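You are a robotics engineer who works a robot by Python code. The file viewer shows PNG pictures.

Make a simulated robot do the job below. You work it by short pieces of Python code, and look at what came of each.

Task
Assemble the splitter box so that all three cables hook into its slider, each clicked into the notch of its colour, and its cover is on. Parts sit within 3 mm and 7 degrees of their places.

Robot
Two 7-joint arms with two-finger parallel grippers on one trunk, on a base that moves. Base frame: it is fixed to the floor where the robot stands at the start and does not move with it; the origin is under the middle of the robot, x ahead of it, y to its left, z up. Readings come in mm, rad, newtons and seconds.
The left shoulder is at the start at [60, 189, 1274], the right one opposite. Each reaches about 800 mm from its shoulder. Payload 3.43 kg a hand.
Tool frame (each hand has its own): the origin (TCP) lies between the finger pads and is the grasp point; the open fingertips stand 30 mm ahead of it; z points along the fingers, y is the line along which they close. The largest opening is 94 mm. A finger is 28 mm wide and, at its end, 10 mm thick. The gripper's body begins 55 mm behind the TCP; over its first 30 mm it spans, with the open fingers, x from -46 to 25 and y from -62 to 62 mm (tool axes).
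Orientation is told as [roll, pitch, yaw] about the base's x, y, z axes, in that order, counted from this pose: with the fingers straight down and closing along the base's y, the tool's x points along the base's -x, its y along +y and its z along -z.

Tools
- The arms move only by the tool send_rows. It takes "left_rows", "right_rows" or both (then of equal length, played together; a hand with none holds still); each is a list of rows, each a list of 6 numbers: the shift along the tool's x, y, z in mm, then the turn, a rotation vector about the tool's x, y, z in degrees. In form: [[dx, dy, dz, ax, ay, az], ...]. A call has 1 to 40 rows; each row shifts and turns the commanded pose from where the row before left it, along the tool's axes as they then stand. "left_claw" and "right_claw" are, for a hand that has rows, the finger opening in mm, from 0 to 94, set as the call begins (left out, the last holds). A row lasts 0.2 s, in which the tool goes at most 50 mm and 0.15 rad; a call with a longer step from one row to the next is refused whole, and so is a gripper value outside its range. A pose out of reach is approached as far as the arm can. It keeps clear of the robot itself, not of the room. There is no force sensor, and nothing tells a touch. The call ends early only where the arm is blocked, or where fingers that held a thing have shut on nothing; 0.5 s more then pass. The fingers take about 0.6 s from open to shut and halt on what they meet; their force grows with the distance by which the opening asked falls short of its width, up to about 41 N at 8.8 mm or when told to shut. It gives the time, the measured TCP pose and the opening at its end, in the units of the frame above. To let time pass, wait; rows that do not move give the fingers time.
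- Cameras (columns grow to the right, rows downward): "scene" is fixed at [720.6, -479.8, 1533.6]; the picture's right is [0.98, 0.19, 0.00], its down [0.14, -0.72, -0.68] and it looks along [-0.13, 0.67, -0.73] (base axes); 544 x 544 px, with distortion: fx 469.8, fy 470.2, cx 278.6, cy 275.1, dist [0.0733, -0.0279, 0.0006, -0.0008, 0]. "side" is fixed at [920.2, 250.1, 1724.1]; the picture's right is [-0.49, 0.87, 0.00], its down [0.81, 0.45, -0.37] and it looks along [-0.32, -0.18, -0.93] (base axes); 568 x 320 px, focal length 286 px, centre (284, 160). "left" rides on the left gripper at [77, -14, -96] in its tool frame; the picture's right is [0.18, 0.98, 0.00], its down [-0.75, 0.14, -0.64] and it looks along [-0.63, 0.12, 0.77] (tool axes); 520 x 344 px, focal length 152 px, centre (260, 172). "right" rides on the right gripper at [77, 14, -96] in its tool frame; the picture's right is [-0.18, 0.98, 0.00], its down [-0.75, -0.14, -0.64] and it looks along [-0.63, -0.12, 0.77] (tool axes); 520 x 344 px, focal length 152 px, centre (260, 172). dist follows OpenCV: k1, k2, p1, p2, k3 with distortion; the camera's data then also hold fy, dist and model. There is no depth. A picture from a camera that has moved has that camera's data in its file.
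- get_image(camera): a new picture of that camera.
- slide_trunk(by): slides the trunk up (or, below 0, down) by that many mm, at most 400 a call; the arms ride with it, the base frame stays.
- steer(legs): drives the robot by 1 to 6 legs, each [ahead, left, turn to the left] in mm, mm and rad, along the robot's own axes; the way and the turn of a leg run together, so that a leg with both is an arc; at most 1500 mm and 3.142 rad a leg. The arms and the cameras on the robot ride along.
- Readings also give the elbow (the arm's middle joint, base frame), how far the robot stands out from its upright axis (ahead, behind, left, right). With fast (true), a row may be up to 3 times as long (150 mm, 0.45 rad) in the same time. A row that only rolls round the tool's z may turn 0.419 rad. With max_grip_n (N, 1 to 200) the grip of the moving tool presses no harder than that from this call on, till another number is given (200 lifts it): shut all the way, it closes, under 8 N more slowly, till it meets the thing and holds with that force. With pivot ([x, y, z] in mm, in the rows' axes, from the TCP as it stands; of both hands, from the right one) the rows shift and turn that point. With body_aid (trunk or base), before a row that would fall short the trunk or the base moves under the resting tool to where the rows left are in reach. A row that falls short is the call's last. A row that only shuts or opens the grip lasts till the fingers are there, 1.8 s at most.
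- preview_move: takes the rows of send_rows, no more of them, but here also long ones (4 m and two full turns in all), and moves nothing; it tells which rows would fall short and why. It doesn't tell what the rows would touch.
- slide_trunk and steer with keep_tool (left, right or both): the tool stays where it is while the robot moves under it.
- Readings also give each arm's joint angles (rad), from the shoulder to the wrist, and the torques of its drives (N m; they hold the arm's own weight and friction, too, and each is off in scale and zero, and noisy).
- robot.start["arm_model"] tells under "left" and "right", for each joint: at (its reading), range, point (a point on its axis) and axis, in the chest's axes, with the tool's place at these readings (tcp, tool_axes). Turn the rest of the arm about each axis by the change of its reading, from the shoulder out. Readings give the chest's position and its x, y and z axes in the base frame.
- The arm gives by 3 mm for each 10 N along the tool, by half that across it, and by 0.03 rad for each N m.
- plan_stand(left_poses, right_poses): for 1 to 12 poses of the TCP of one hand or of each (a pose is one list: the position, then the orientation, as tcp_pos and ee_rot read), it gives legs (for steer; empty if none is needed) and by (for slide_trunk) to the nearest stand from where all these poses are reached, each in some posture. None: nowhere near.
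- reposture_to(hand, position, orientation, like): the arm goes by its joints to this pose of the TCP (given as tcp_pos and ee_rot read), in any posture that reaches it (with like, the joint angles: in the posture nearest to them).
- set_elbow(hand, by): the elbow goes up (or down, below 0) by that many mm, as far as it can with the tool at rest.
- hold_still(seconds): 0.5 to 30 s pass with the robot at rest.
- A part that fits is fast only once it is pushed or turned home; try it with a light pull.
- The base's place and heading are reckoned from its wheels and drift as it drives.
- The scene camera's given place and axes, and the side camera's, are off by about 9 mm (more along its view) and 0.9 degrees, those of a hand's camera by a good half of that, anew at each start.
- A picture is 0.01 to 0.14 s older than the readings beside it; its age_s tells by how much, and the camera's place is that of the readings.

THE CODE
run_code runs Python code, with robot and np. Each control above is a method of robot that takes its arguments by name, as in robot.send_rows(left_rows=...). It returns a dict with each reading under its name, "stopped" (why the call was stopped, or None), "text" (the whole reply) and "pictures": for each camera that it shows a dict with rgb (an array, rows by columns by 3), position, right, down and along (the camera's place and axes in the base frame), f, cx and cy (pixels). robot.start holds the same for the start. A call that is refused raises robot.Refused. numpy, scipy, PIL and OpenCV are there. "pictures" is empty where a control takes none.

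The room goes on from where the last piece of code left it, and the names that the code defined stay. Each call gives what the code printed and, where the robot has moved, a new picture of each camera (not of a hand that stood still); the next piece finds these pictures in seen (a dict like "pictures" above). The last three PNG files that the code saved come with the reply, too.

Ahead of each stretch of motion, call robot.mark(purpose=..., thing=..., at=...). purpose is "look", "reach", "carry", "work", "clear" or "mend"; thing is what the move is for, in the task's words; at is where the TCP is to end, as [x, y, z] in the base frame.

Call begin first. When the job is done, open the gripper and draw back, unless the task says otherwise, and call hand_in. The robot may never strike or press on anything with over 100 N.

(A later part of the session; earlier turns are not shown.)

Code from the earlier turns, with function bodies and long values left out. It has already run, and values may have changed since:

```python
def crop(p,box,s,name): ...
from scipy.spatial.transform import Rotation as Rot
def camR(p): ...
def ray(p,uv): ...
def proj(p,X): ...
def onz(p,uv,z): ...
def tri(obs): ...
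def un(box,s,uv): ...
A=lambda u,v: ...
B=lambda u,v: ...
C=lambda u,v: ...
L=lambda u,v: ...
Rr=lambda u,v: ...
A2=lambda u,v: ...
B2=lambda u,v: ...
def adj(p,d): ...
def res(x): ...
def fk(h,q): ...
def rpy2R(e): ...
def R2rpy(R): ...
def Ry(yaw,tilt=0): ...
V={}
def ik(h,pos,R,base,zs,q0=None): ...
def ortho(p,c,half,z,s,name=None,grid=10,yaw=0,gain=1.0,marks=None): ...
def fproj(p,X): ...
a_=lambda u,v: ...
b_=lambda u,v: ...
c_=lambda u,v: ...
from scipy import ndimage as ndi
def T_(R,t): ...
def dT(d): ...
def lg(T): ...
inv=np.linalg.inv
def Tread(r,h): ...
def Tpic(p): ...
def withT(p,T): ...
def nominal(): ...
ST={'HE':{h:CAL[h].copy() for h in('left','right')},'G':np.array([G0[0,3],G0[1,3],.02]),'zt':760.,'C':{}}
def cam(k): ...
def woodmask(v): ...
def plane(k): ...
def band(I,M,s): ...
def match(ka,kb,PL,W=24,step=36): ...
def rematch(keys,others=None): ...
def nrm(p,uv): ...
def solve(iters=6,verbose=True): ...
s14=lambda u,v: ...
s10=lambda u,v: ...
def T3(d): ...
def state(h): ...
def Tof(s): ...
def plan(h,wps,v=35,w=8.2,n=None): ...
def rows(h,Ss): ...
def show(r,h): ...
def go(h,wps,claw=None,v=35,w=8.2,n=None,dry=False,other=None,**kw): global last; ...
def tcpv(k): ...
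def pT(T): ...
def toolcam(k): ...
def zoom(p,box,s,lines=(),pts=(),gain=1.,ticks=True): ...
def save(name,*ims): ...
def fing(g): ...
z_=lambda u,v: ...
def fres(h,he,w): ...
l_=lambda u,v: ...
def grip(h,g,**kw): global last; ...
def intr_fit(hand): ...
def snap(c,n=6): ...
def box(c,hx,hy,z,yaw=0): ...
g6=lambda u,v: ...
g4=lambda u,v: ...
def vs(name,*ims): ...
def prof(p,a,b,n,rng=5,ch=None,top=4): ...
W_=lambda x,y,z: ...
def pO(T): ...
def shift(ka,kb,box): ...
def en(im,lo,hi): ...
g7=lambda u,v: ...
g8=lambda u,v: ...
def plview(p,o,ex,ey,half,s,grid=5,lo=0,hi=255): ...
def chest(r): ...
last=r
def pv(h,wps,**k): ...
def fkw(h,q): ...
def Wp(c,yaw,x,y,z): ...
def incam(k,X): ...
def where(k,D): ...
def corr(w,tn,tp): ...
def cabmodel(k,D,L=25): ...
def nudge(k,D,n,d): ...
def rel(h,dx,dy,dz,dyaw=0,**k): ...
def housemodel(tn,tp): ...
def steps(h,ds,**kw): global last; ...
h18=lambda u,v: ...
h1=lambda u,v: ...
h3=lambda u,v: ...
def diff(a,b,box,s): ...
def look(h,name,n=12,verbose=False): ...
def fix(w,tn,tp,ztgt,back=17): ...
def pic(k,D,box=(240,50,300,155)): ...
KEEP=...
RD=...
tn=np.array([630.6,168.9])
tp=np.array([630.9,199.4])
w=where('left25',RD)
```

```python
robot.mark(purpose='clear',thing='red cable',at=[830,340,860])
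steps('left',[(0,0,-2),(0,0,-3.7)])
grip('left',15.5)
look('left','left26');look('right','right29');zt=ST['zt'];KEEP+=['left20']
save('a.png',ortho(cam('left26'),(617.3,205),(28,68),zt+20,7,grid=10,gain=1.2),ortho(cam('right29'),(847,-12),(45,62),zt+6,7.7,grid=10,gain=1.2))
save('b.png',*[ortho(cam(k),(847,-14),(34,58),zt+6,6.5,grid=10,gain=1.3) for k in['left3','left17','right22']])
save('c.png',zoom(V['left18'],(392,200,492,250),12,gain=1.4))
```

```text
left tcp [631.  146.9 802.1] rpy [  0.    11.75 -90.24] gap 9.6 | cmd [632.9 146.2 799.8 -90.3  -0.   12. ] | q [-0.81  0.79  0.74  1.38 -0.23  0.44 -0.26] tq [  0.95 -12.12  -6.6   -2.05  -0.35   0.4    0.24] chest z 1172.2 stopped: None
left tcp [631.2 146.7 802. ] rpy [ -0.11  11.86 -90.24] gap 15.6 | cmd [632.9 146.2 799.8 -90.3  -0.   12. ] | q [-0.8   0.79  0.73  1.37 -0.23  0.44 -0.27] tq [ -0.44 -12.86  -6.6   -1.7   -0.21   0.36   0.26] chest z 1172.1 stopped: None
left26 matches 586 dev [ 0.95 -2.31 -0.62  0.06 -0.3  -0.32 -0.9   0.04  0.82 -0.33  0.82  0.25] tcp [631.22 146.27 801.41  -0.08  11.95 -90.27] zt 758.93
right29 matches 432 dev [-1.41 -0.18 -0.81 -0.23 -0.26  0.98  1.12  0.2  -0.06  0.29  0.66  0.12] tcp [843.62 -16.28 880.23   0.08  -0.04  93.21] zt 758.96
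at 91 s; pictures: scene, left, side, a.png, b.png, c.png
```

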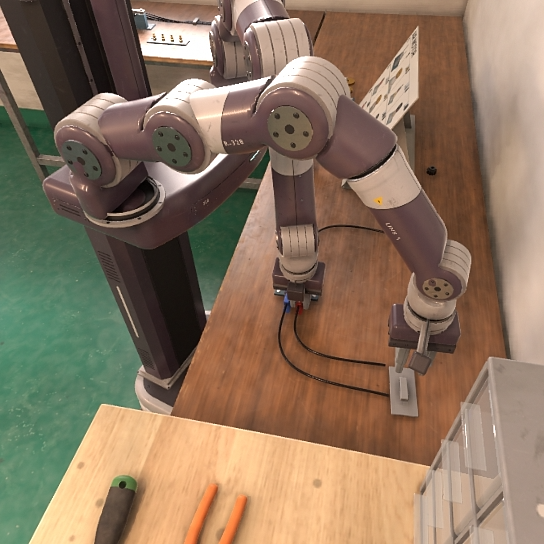

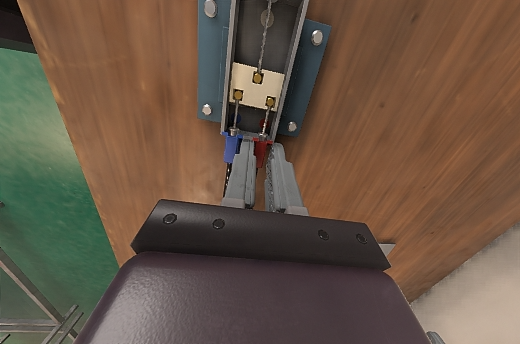

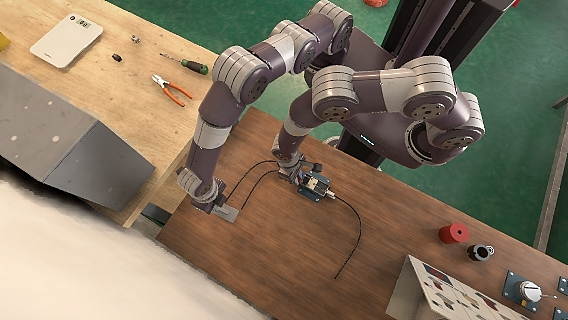

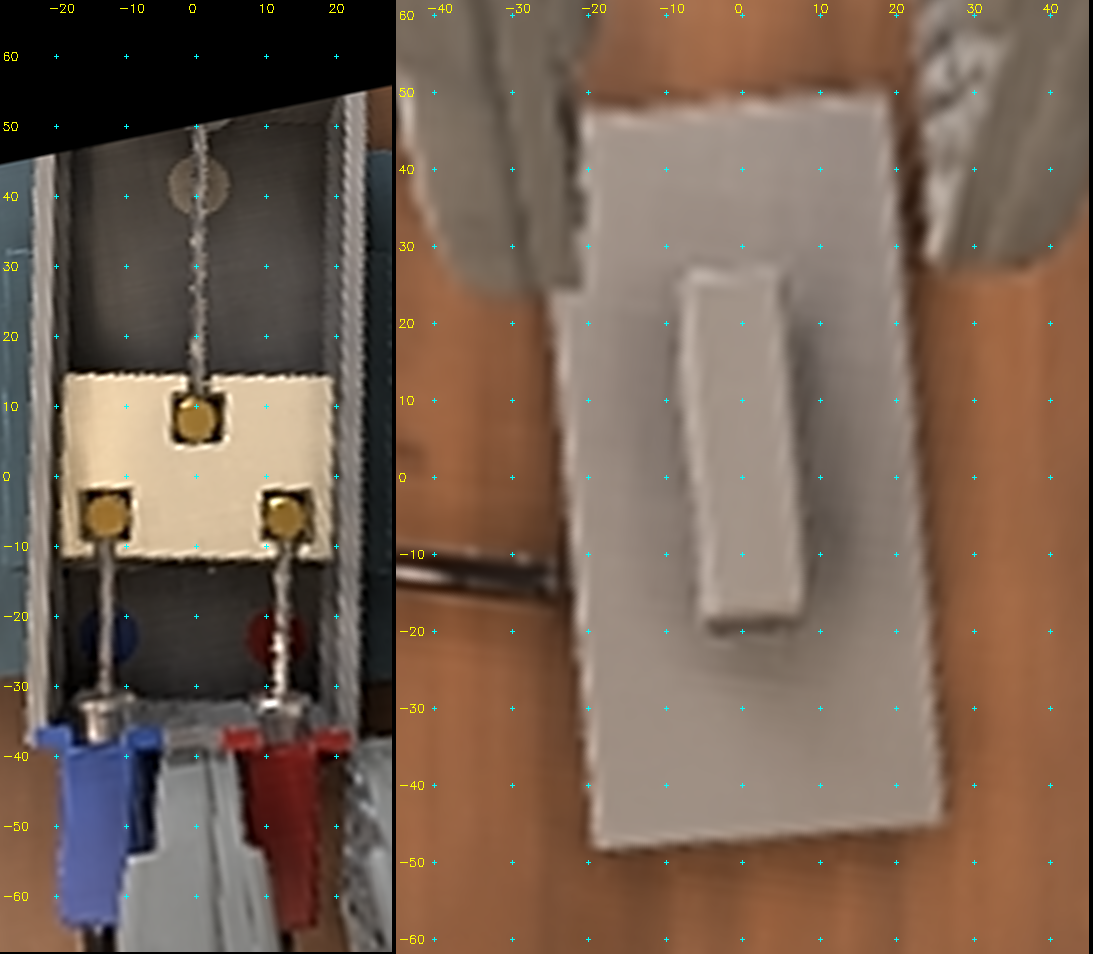

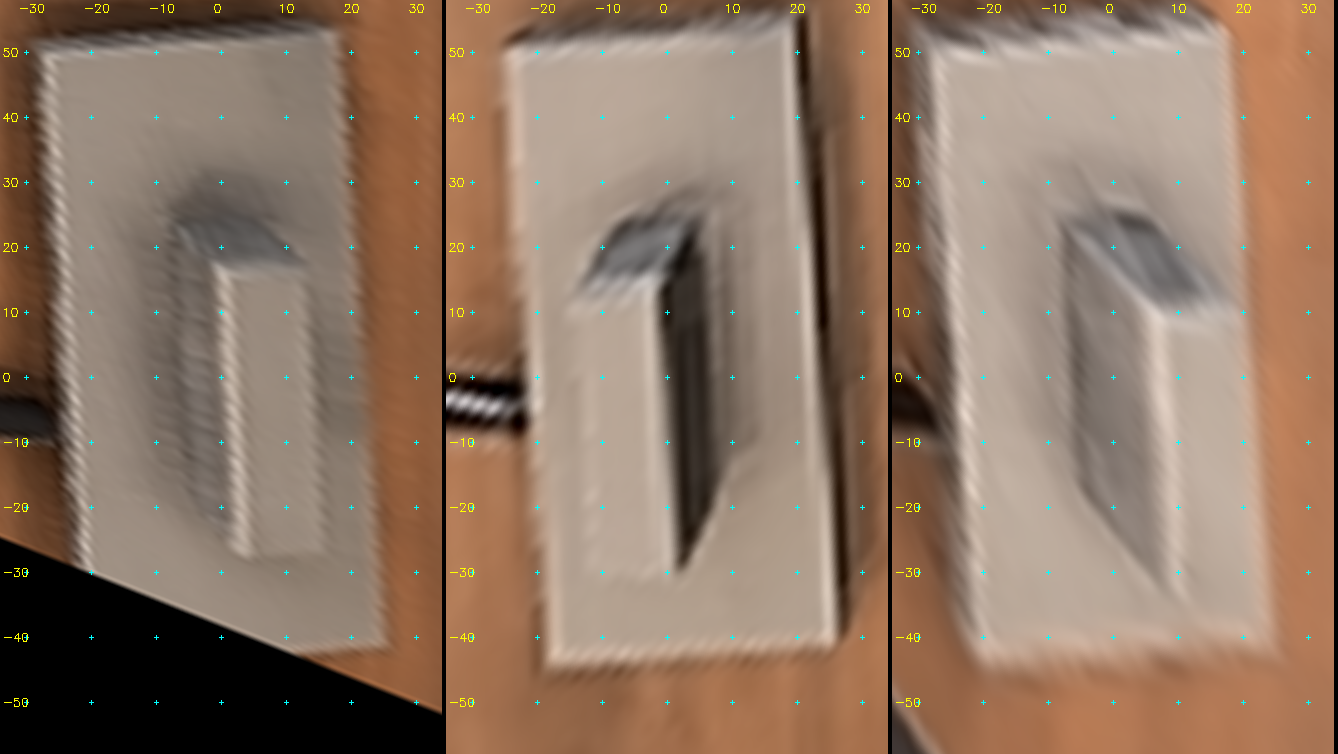

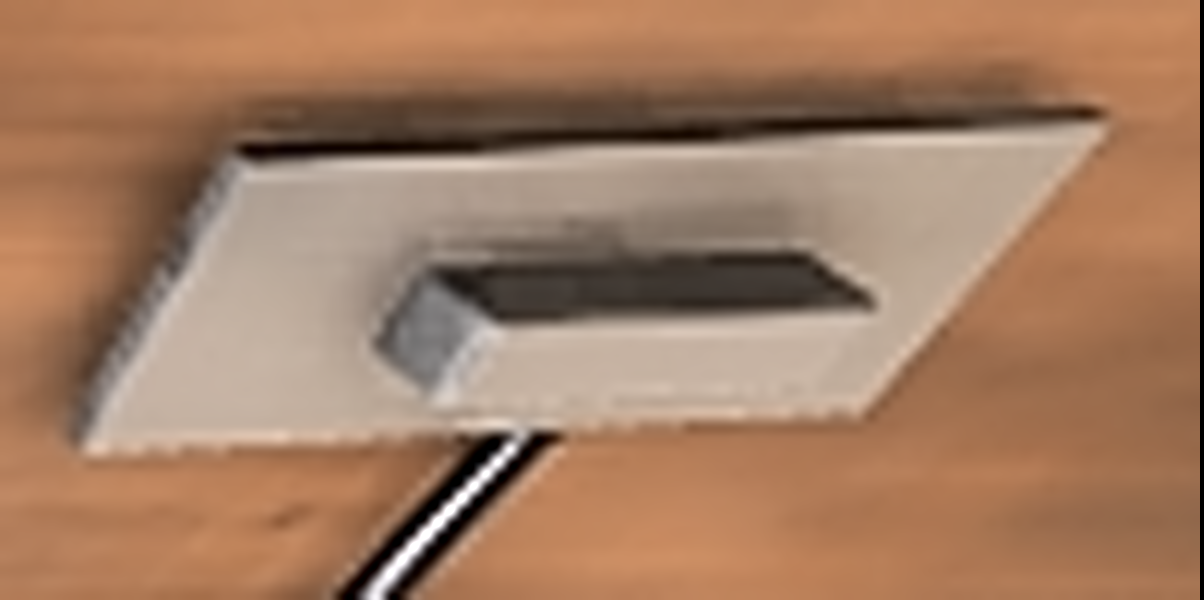

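```python
wl=[(633,145,835,-90.3,0,12),(720,235,868,-90,0,6),(830,340,865,-90,0,0)]
wr=[(848.3,-8.5,840,94),(848.3,-8.5,795.5,94)]
r=go('left',wl,other=(wr,None),dry=True)
if 'every row' in r['text']:
    robot.mark(purpose='reach',thing='cover',at=[847.3,-10.7,795.5])
    r=go('left',wl,other=(wr,None),v=30)
    if 'reach' in r['text']: print(r['text'])
    look('left','left27');look('right','right30');zt=ST['zt']
    save('a.png',zoom(toolcam('right30'),(205,75,325,205),7,fing(25.8)),ortho(cam('left27'),(617.3,215),(36,70),zt+24,6.5,grid=10,gain=1.3))
```

```text
11 every row is in reach
left tcp [830.1 341.5 865.9] rpy [  0.     0.11 -90.3 ] gap 15.6 | cmd [830. 340. 865. -90.   0.  -0.] | q [ 0.04  0.63  0.63  1.54  0.    0.34 -1.32] tq [  0.27 -12.45  -7.15  -2.17  -0.19   0.04   0.25] chest z 1172.7 stopped: None
right tcp [848.9 -10.2 795.6] rpy [ 0.06  0.11 94.14] gap 25.8 | cmd [848.3  -8.5 795.5  94.    0.    0. ] | q [-0.13  1.45 -0.17  1.25 -0.01  0.61 -1.8 ] tq [  0.21 -15.57 -10.47  -2.45   0.07  -0.05   0.14] chest z 1172.7 stopped: None
left27 matches 361 dev [ 0.46  0.58 -0.76 -0.13 -0.36 -0.01 -1.24 -1.93 -0.54 -0.33 -0.61  0.59] tcp [828.94 340.76 866.22   0.04   0.04 -90.37] zt 758.92
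right30 matches 224 dev [-1.13 -1.91 -1.33  0.28 -0.43  1.14 -1.54  0.68 -1.34 -0.66  1.24  0.59] tcp [848.43  -9.31 796.4    0.13   0.26  94.07] zt 758.92
at 94 s; pictures: scene, right, left, side, a.png
```

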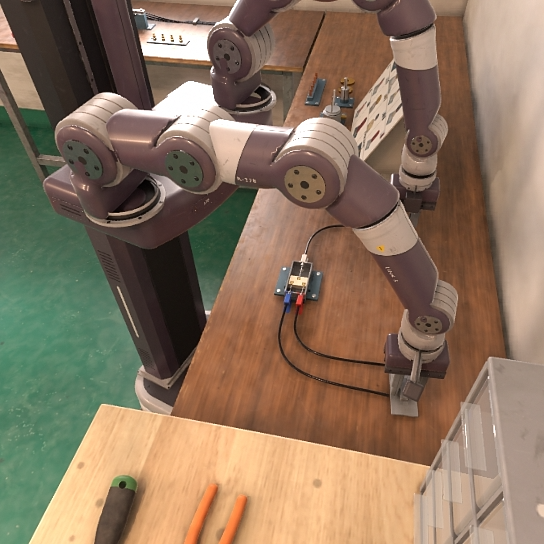

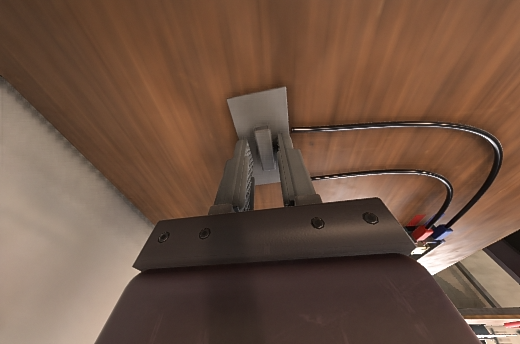

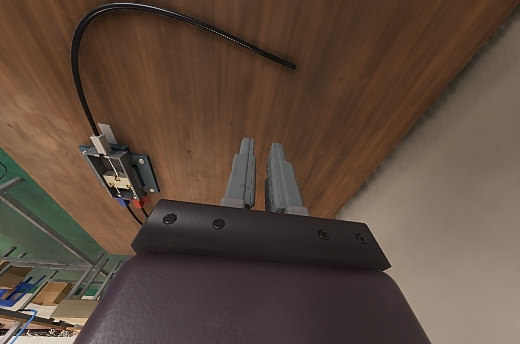

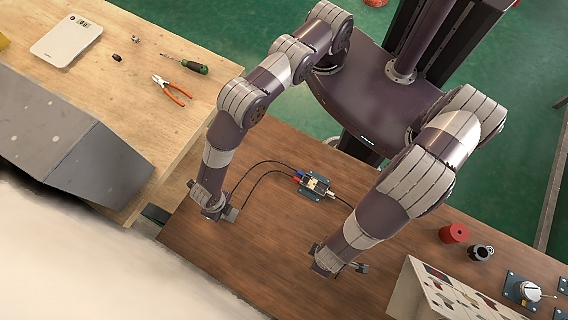

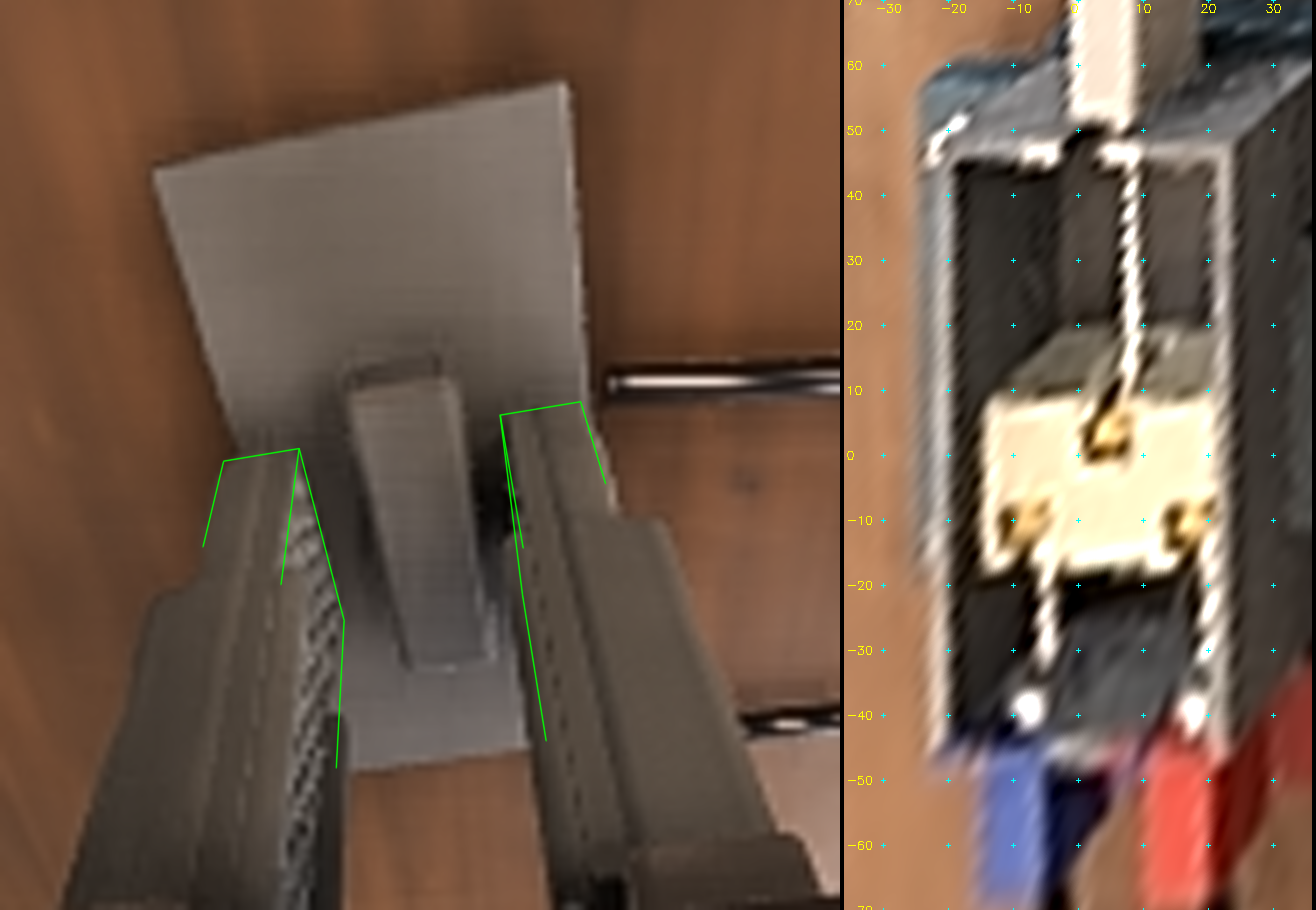

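```python
grip('right',0)
look('right','right31');zt=ST['zt']
def rect(k,c,yaw,z,hx=22.9,hy=47.9,near=(-44,-25),north=(-2,2),rng=3):
    p=cam(k);Rz=Rot.from_euler('z',yaw,degrees=True).as_matrix();f=lambda x,y:Wp(c,yaw,x,y,z)
    for y0,y1 in[(near[0],sum(near)/2),(sum(near)/2,near[1])]:
        print(k,'y',(y0+y1)/2,'W',prof(p,f(-hx,y0),f(-hx,y1),Rz[:,0],rng,ch=[-.6,0,1],top=1),'E',prof(p,f(hx,y0),f(hx,y1),Rz[:,0],rng,ch=[-.6,0,1],top=1),'| lum W',prof(p,f(-hx,y0),f(-hx,y1),Rz[:,0],rng,top=2),'E',prof(p,f(hx,y0),f(hx,y1),Rz[:,0],rng,top=2))
    for x0,x1 in[(-20,-3),(3,20)]: print(k,'S',x0,prof(p,f(x0,-hy),f(x1,-hy),Rz[:,1],rng,top=2),prof(p,f(x0,-hy),f(x1,-hy),Rz[:,1],rng,ch=[-.6,0,1],top=1))
    print(k,'N',prof(p,f(north[0],hy),f(north[1],hy),Rz[:,1],rng,ch=[-.6,0,1],top=1))
for k in['right29','right30','right31']: rect(k,(847.3,-10.7),4,zt+4.7,north=(-10,8))
save('a.png',*[ortho(cam(k),(847.3,-10.7),(28,54),zt+4.7,8,yaw=4,grid=10,gain=1.3) for k in['right29','right30','right31']])
wr=[(847,-7,825,94),(735,105,862,92),(625,208,852,89.8),(617.5,216.5,838,89.7)]
r=go('right',wr,dry=True)
if 'every row' in r['text'] and 9<last['right_finger_gap']<14:
    robot.mark(purpose='carry',thing='cover',at=[617.5,216.5,818])
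    r=go('right',wr,v=30)
    if 'reach' in r['text']: print(r['text'])
    look('right','right32');look('left','left28');zt=ST['zt']
    save('b.png',zoom(V['right32'],(205,50,325,170),6),zoom(V['left28'],(55,110,175,230),6))
```

```text
right tcp [849.  -10.5 795.7] rpy [ 0.17  0.11 94.02] gap 13.0 | cmd [848.3  -8.5 795.5  94.    0.    0. ] | q [-0.13  1.45 -0.17  1.25 -0.01  0.61 -1.8 ] tq [  0.31 -15.31 -10.26  -2.34  -0.01  -0.1    0.19] chest z 1172.7 stopped: None
right31 matches 267 dev [-1.19 -2.03 -1.38  0.22 -0.47  1.14 -1.53  0.81 -1.24 -0.28  1.33 -0.27] tcp [848.45  -9.62 796.45   0.2    0.27  94.05] zt 758.93
right29 y -39.25 W [(-0.3, 28)] E [(-0.1, -22)] | lum W [(-0.2, 53), (1.4, -14)] E [(-0.1, -36), (1.9, 9)]
right29 y -29.75 W [(-0.3, 27)] E [(-0.3, -23)] | lum W [(-0.3, 53), (1.4, -14)] E [(-0.3, -38), (1.6, 8)]
right29 S -20 [(0.1, 53), (1.8, -8)] [(0.1, 28)]
right29 S 3 [(0.2, 45), (1.9, -6)] [(0.2, 25)]
right29 N [(0.5, -17)]
right30 y -39.25 W [(-0.2, 46)] E [(-0.1, -31)] | lum W [(-0.2, 91), (0.9, -26)] E [(-0.1, -56), (1.3, 10)]
right30 y -29.75 W [(-0.3, 43)] E [(-0.1, -32)] | lum W [(-0.3, 89), (0.9, -24)] E [(-0.1, -60), (1.3, 10)]
right30 S -20 [(-1.5, -5), (0.1, 54)] [(0.0, 29)]
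right30 S 3 [(0.2, 48), (1.6, -4)] [(0.2, 27)]
right30 N [(0.4, -15)]
right31 y -39.25 W [(0.8, 42)] E [(0.9, -28)] | lum W [(0.8, 82), (1.9, -22)] E [(0.9, -47), (2.2, 9)]
right31 y -29.75 W [(0.9, 39)] E [(1.1, -24)] | lum W [(0.9, 80), (2.0, -23)] E [(1.0, -39), (2.4, 7)]
right31 S -20 [(-1.6, -6), (-0.2, 58)] [(-0.2, 31)]
right31 S 3 [(-1.7, -4), (-0.3, 44)] [(-0.3, 26)]
right31 N [(0.6, -4)]
12 every row is in reach
right tcp [617.4 214.6 836.7] rpy [ 0.   -0.06 89.95] gap 12.9 | cmd [617.5 216.5 838.   89.7   0.    0. ] | q [-0.78  0.93  0.18  2.11  0.01 -0.08 -1.09] tq [  0.16 -11.6   -6.7    1.18   0.16  -0.08   0.13] chest z 1180.9 stopped: None
right32 matches 408 dev [-4.66 -0.7   1.1  -0.3   0.54  0.62 -0.82  2.3   0.47  0.77  1.37  0.3 ] tcp [616.02 215.09 836.42  -0.09   0.1   89.92] zt 758.93
left28 matches 372 dev [-1.78 -0.55 -0.85  0.35 -0.54 -0.41 -0.19 -0.59  0.2  -0.01  0.47 -0.34] tcp [829.35 341.29 865.98   0.    -0.   -90.37] zt 758.92
at 98 s; pictures: scene, right, side, a.png, b.png
```

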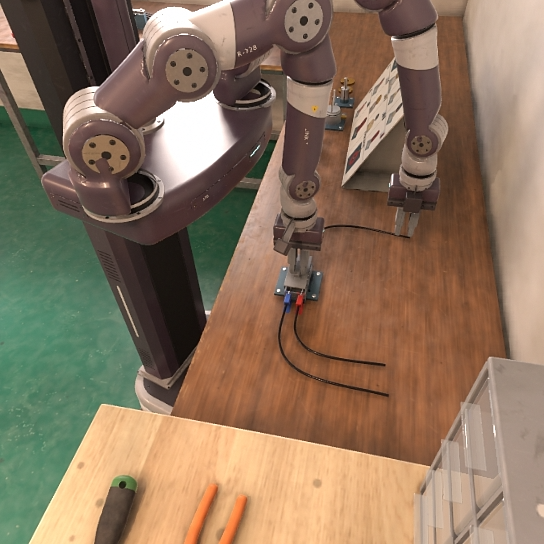

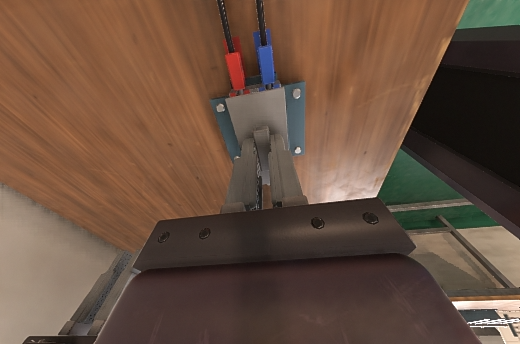

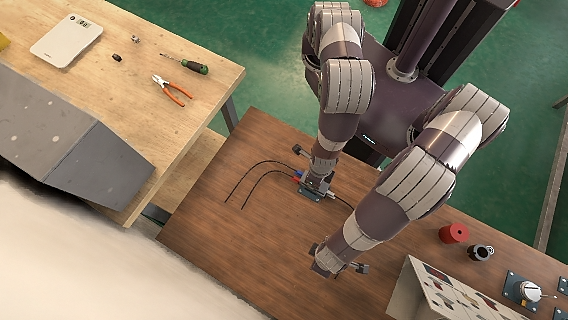

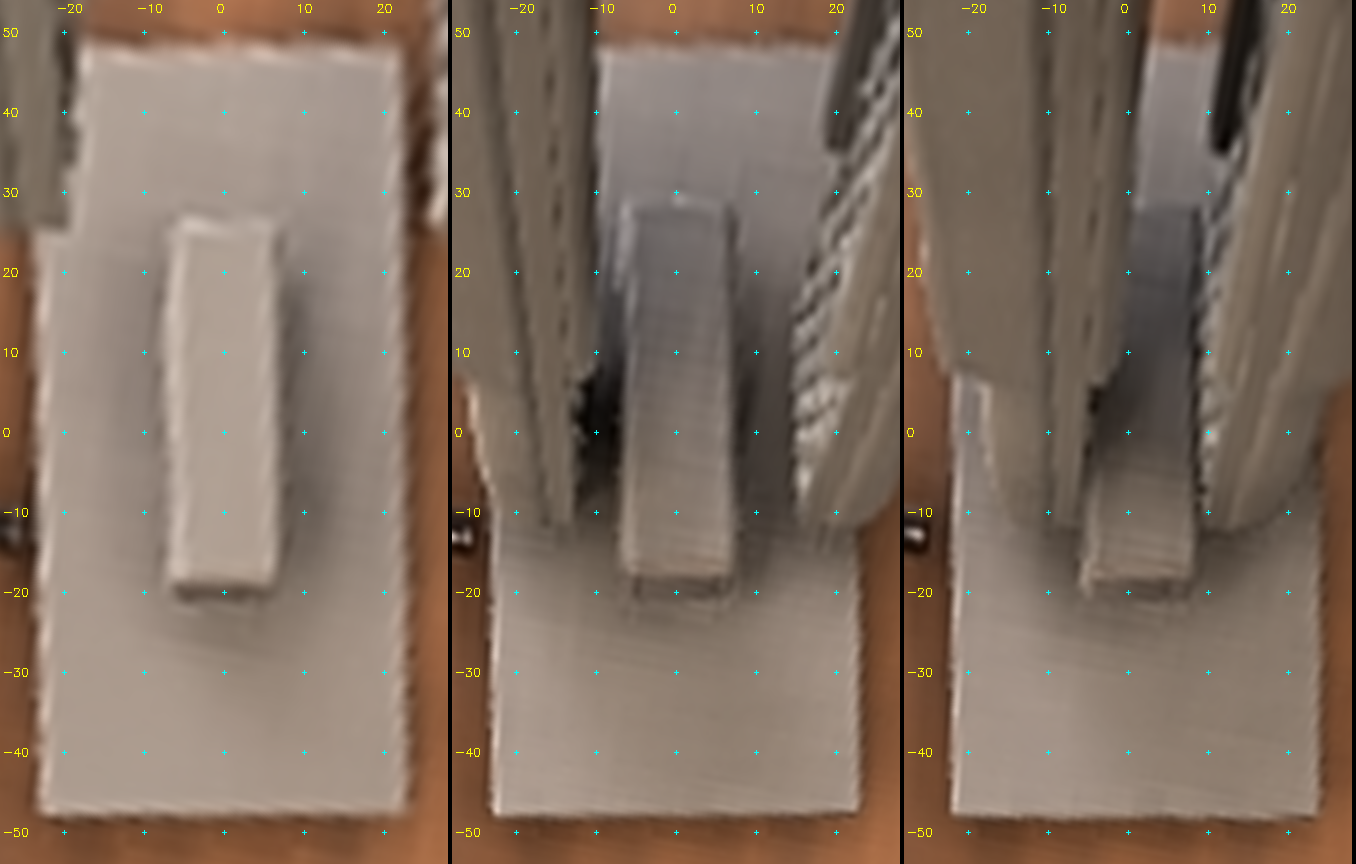

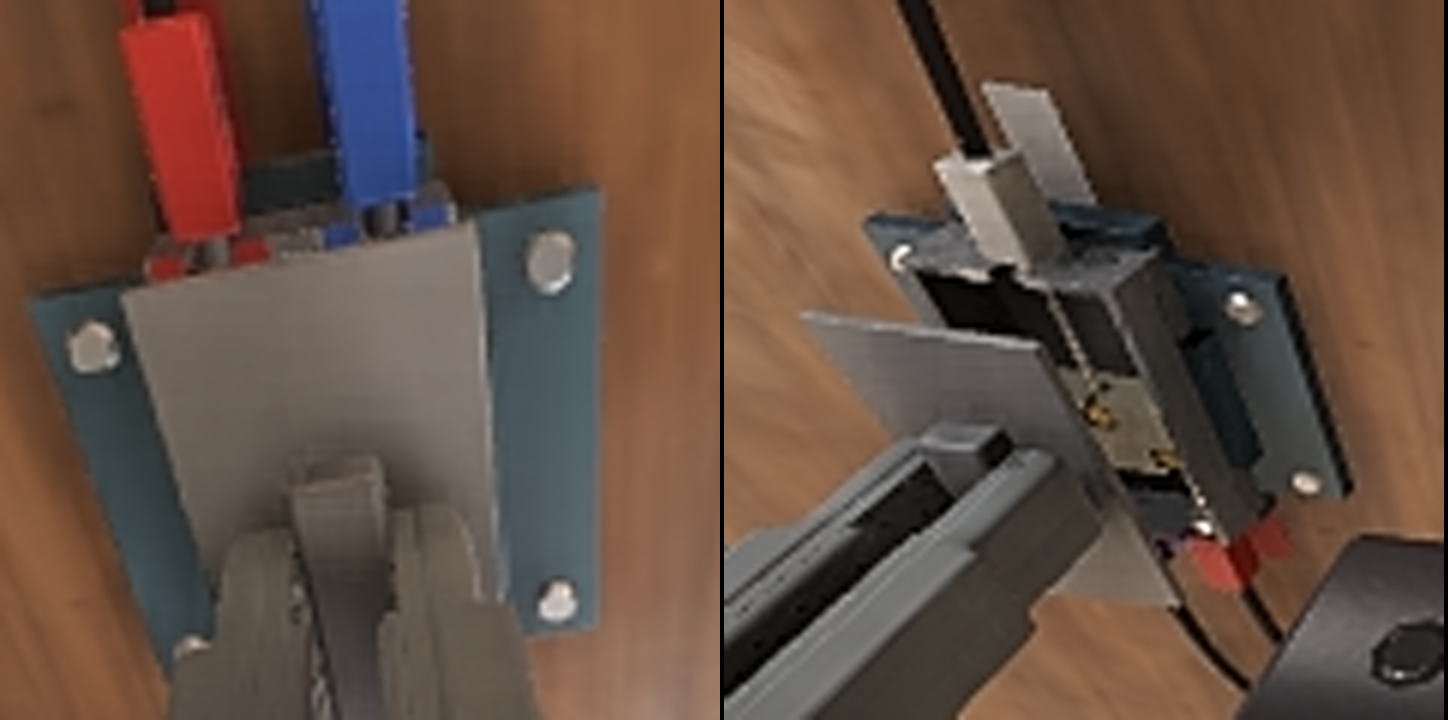

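```python
zt=ST['zt'];zr=zt+24
def edgefit(p,a,b,n,rng,sgn,ch,N=8):
    a,b,n=map(lambda x:np.array(x,float),(a,b,n));ds=np.arange(-rng,rng+.01,.05);g=p['rgbf']@np.array(ch,float);o=[]
    for i in range(N):
        ts=np.linspace(i/N,(i+1)/N,12);X=a+ts[:,None,None]*(b-a)+ds[None,:,None]*n;uv=fproj(p,X.reshape(-1,3))
        I=ndi.map_coordinates(g,[uv[:,1],uv[:,0]],order=3).reshape(12,-1).mean(0);o.append(ds[np.argmax(sgn*np.gradient(ndi.gaussian_filter1d(I,5)))])
    t=((np.arange(N)+.5)/N-.5)*np.linalg.norm(b-a);k,c=np.polyfit(t,o,1);return np.array([c,np.degrees(k),np.std(o-k*t-c)])
CV31=T_(Rot.from_euler('z',4,degrees=True).as_matrix(),Wp((847.3,-10.7),4,.9,-.1,zt+4.7));CVc=inv(ST['C']['right31'])@CV31
def covedges(k):
    T=ST['C'][k]@CVc;f=lambda x,y:(T@[x,y,0,1])[:3];p=cam(k);ch=[1,1,1]
    print(k,'W',edgefit(p,f(-23,-46),f(-23,0),T[:3,0],1.5,1,ch),'E',edgefit(p,f(23,-46),f(23,-14),T[:3,0],1.5,-1,ch),'S',edgefit(p,f(-21,-48.05),f(21,-48.05),T[:3,1],1.5,1,ch))
covedges('right31');covedges('right32')
for k in['left20','left26']:
    p=cam(k);c3=[1,1,1]
    print(k,'Wout',edgefit(p,(594.4,176,zr),(594.4,246,zr),(1,0,0),1.8,1,c3),'Eout',edgefit(p,(640.4,176,zr),(640.4,246,zr),(1,0,0),1.8,-1,c3),'S',prof(p,(614,168.6,zr),(620,168.6,zr),(0,1,0),3.5,top=3))
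for k in['left27','left28']:
    p=cam(k);print(k,'N',prof(p,(628,261.5,zr),(637,261.5,zr),(0,1,0),3.5,top=2),prof(p,(608,261.5,zr),(612,261.5,zr),(0,1,0),3.5,top=2),'E',prof(p,(639,230,zr),(639,255,zr),(1,0,0),3.5,top=2))
print(pO(ST['C']['right32']@CVc))
vs('a.png',*[ortho(cam(k),(617.3,168.5),(27,8),zr,22,grid=5,gain=1.2) for k in['left26','right32']])
```

```text
right31 W [0.06 0.23 0.09] E [-0.07  0.21  0.07] S [ 0.01 -0.15  0.11]
right32 W [0.14 0.2  0.1 ] E [0.15 0.17 0.06] S [-0.31 -0.7   0.18]
left20 Wout [0.43 0.56 0.07] Eout [0.43 0.4  0.04] S [(-1.2, 80), (1.8, -34), (3.2, 16)]
left26 Wout [-0.16  0.77  0.03] Eout [-0.22  0.67  0.03] S [(-3.2, -25), (-1.1, 34), (1.7, -24)]
left27 N [(-1.1, 32), (1.7, -28)] [(-1.1, 74), (1.6, -48)] E [(-0.8, 48), (1.7, -58)]
left28 N [(-0.8, 25), (2.5, -11)] [(-1.2, 66), (1.6, -42)] E [(-0.8, 31), (1.5, -26)]
[615.91 214.14 803.58   0.17  -0.29  -0.13]
at 98 s; pictures: a.png
```

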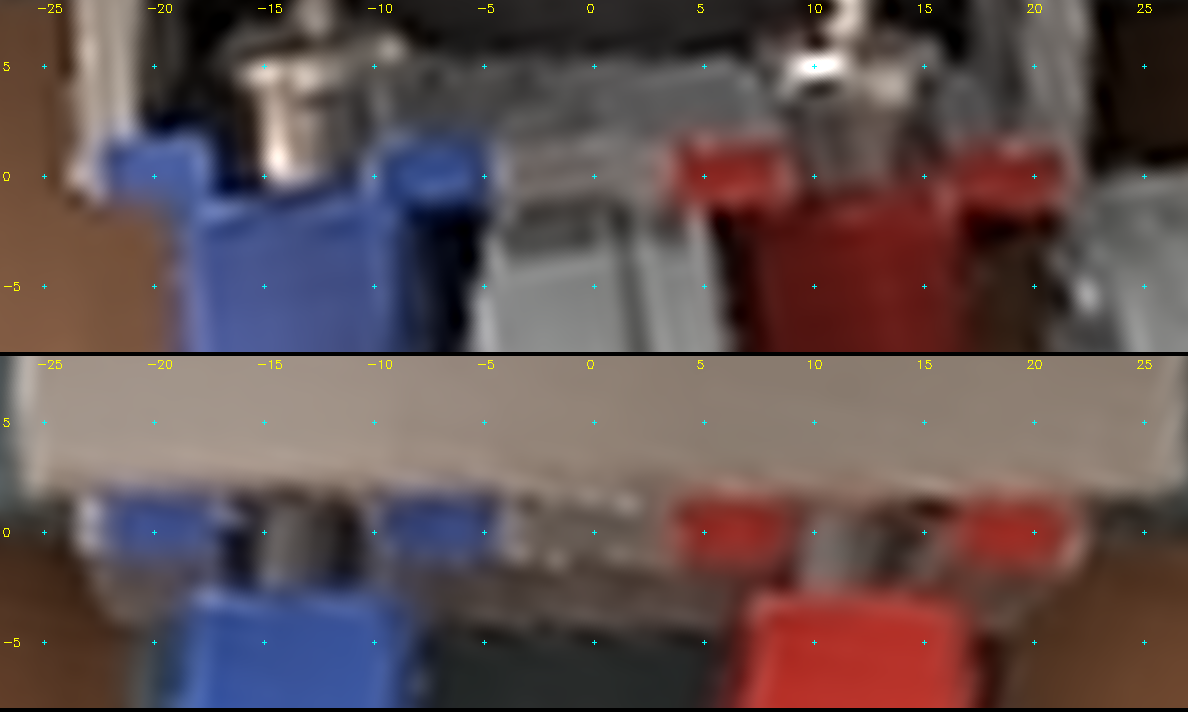

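```python
CVc=CVc@dT([.2,0,0,0,0,np.radians(-.2)])
rel('right',1.0,1.0,-14.8,-.4,n=4)
look('right','right33');zt=ST['zt'];print(pO(ST['C']['right33']@CVc));covedges('right33')
save('a.png',zoom(V['right33'],(205,55,325,175),8))
```

```text
right tcp [618.4 215.6 822.7] rpy [-0.06  0.11 89.38] gap 12.9 | cmd [618.5 217.5 823.2  89.3   0.    0. ] | q [-0.78  0.98  0.18  2.07  0.   -0.09 -1.08] tq [  0.66 -11.51  -6.83   1.     0.01  -0.16   0.25] chest z 1180.8 stopped: None
right33 matches 437 dev [-1.66 -2.42  1.13 -0.57 -0.04  0.63 -0.99  0.63 -0.26 -0.31 -0.35 -1.2 ] tcp [618.03 216.2  822.85  -0.02   0.07  89.52] zt 758.93
[618.06 215.24 790.01   0.2   -0.22  -0.73]
right33 W [ 0.01 -0.05  0.07] E [ 0.08 -0.03  0.06] S [-0.12 -0.35  0.1 ]
at 99 s; pictures: scene, right, side, a.png
```

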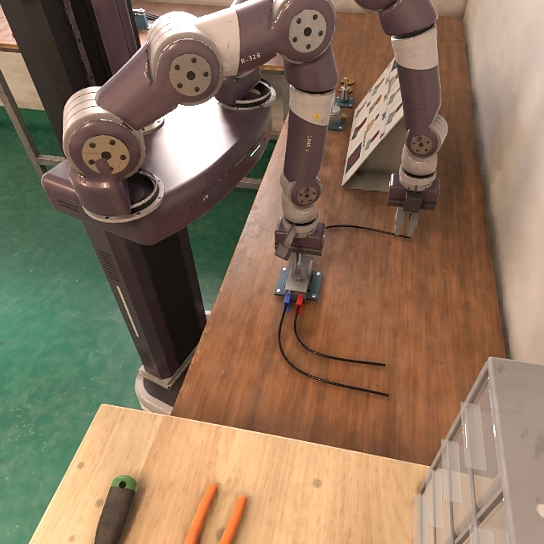

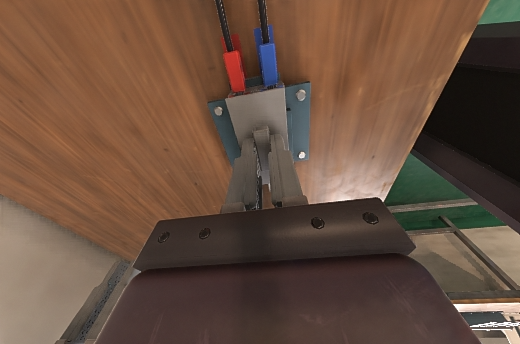

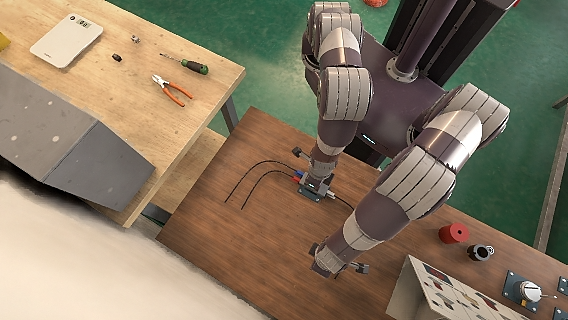

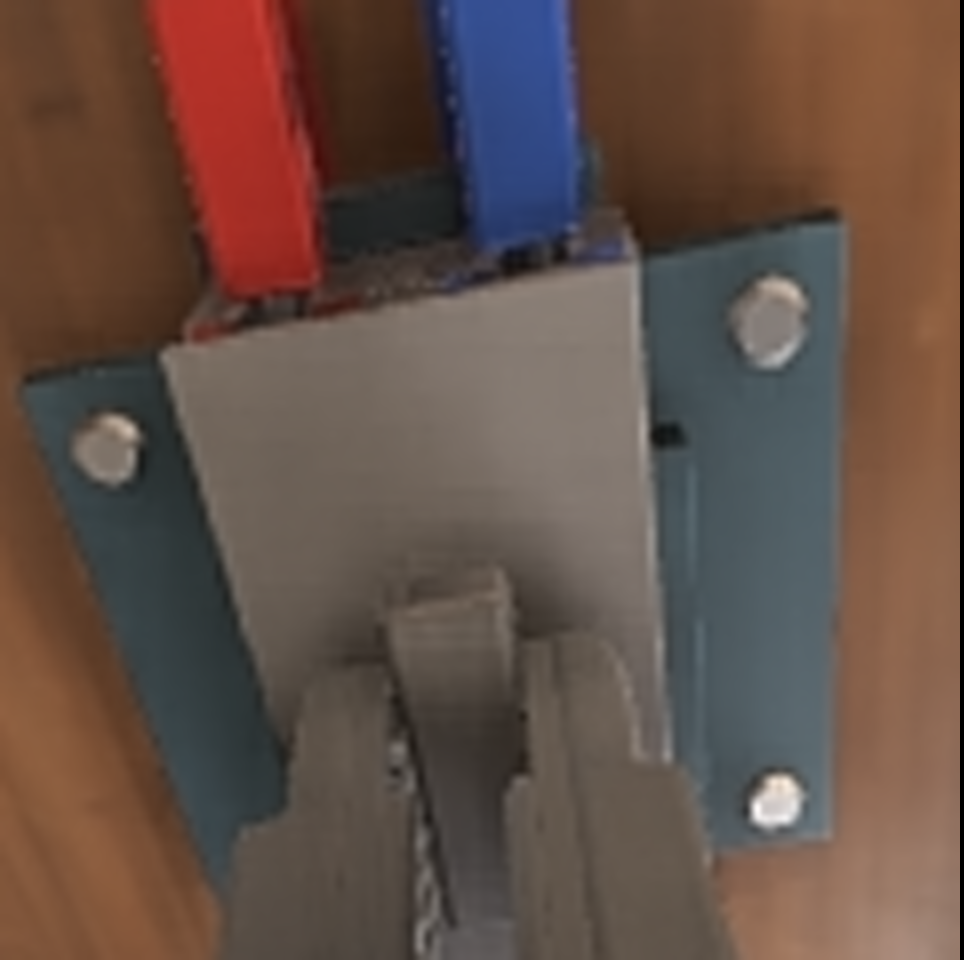

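```python
steps('right',[(-.6,.1,-.5),(-.6,.1,-1.7),(-.6,.1,-3.4),(-.6,.1,-5.1)])
look('right','right34');zt=ST['zt'];print(pO(ST['C']['right34']@CVc)-[0,0,zt,0,0,0]);covedges('right34')
ll=snap('left',10)
save('a.png',zoom(V['right34'],(205,55,325,175),6),zoom(ll,(65,115,165,215),7))
```

```text
right tcp [616.9 217.5 819.4] rpy [-0.06  0.11 89.38] gap 12.9 | cmd [617.9 217.6 818.1  89.3   0.    0. ] | q [-0.79  0.99  0.19  2.07  0.01 -0.1  -1.08] tq [ -0.09 -10.98  -7.13   0.67   0.1    0.05   0.11] chest z 1180.9 stopped: None
right34 matches 485 dev [-0.44 -0.1   0.62 -0.38  0.71  0.69  0.64  0.21  0.11  0.01  0.01 -0.98] tcp [616.77 217.12 819.34  -0.06   0.12  89.49] zt 758.93
[616.82 216.13  27.56   0.16  -0.26  -0.75]
right34 W [-0.01 -0.1   0.08] E [0.09 0.09 0.07] S [-0.07 -0.17  0.15]
at 100 s; pictures: scene, right, side, a.png
```

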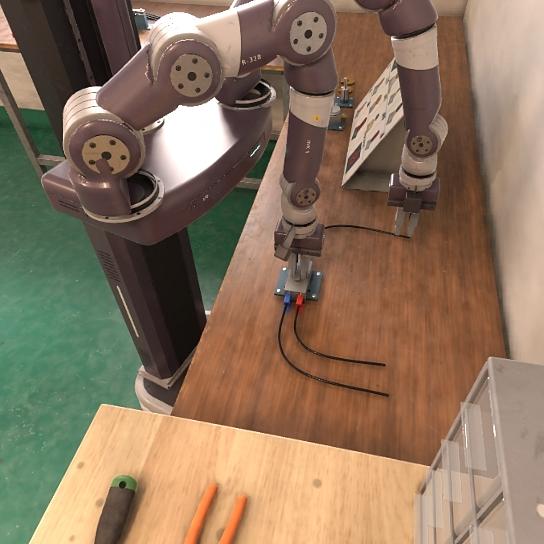

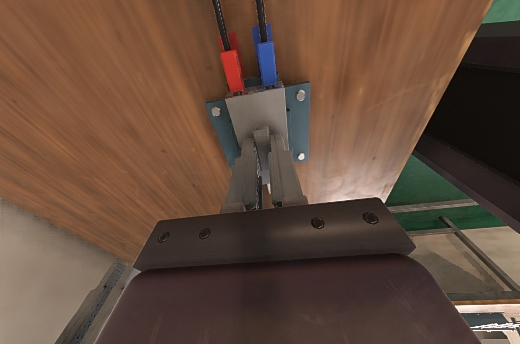

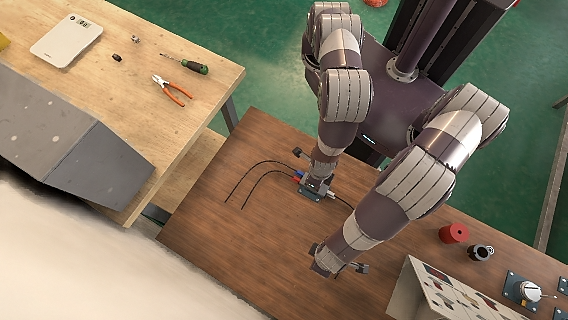

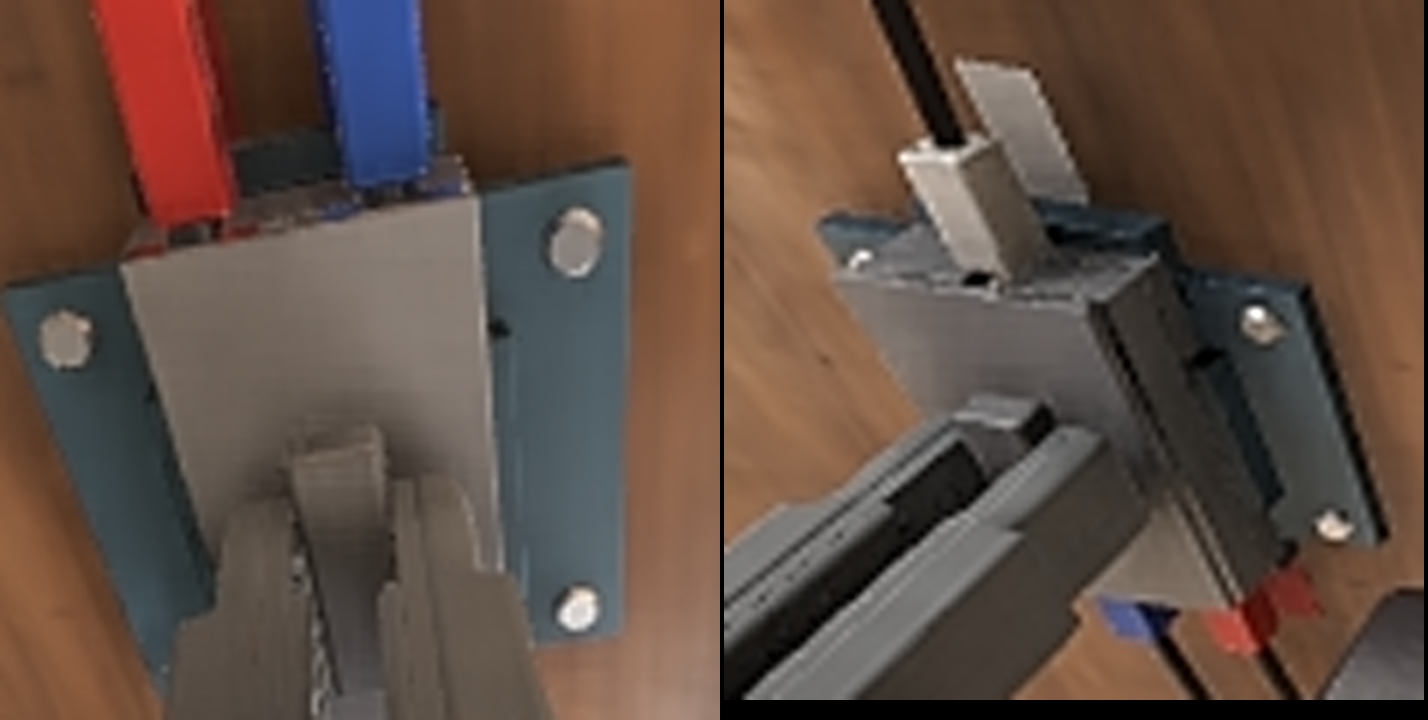

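```python
robot.mark(purpose='work',thing='cover',at=[617.3,216.4,818])
steps('right',[(.3,-.55,-.7),(.3,-.55,-2.8),(.3,-.55,-5),(.3,-.55,-7.3)])
look('right','right35');zt=ST['zt'];print(pO(ST['C']['right35']@CVc)-[0,0,zt,0,0,0]);covedges('right35')
l2=snap('left',10)
save('a.png',zoom(V['right35'],(205,55,325,175),6),zoom(l2,(65,115,165,215),7))
```

```text
right tcp [617.8 216.8 817.4] rpy [-0.06  0.17 89.44] gap 12.9 | cmd [618.2  217.05 810.8   89.3    0.     0.  ] | q [-0.78  0.99  0.19  2.06  0.03 -0.1  -1.1 ] tq [ 1.08 -5.39 -3.98  0.68  0.07 -0.25  0.13] chest z 1179.6 stopped: None
right35 matches 557 dev [-2.71 -2.96  0.45 -0.19 -0.2   0.01  0.4   1.16 -1.06 -0.24  1.28 -1.04] tcp [617.1  216.57 818.04  -0.03   0.32  89.56] zt 758.94
[617.15 215.43  26.27  -0.05  -0.23  -0.69]
right35 W [ 0.01 -0.1   0.08] E [ 0.11 -0.01  0.07] S [-0.02 -0.05  0.15]
at 101 s; pictures: scene, side, a.png
```

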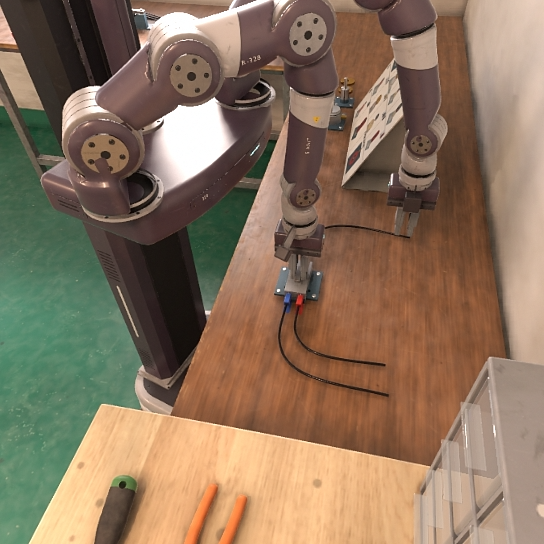

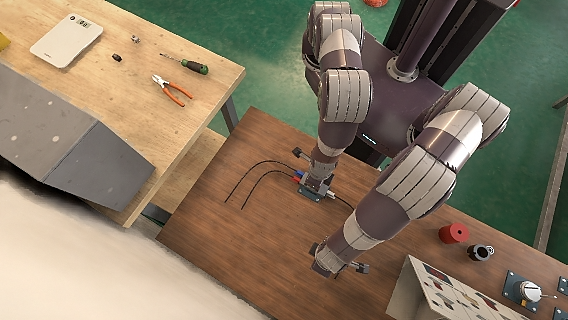

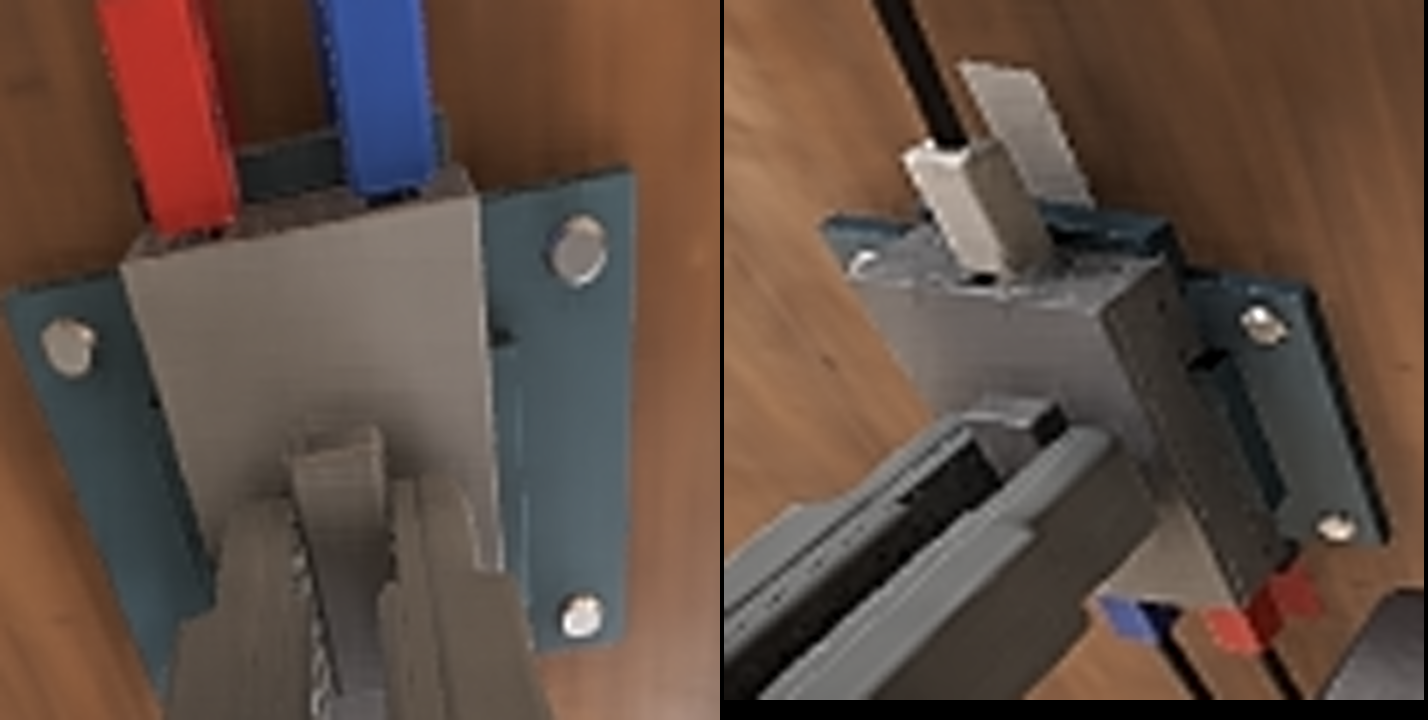

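```python
steps('right',[(0,0,3.5),(0,0,7),(0,0,9.7)])
look('right','right36');zt=ST['zt'];print(pO(ST['C']['right36']@CVc)-[0,0,zt,0,0,0]);covedges('right36')
l3=snap('left',10)
save('a.png',zoom(V['right36'],(205,55,325,175),6),zoom(l3,(65,115,165,215),7))
save('b.png',diff('right35','right36',(195,25,335,175),6))
```

```text
right tcp [617.3 216.7 820.7] rpy [-0.06 -0.06 89.5 ] gap 12.9 | cmd [618.2  217.05 820.5   89.3    0.     0.  ] | q [-0.78  0.98  0.19  2.07 -0.   -0.1  -1.07] tq [  0.38 -11.65  -7.38   0.95   0.12   0.07   0.22] chest z 1180.3 stopped: None
right36 matches 553 dev [-2.56 -1.04 -1.35  0.06 -0.24  0.28  1.11 -0.03  0.22 -0.29  0.84 -0.1 ] tcp [617.31 216.03 820.57  -0.02   0.04  89.51] zt 758.94
[617.38 215.02  28.81   0.23  -0.22  -0.74]
right36 W [ 0.01 -0.09  0.07] E [0.13 0.   0.04] S [-0.02  0.07  0.21]
at 102 s; pictures: scene, side, a.png, b.png
```

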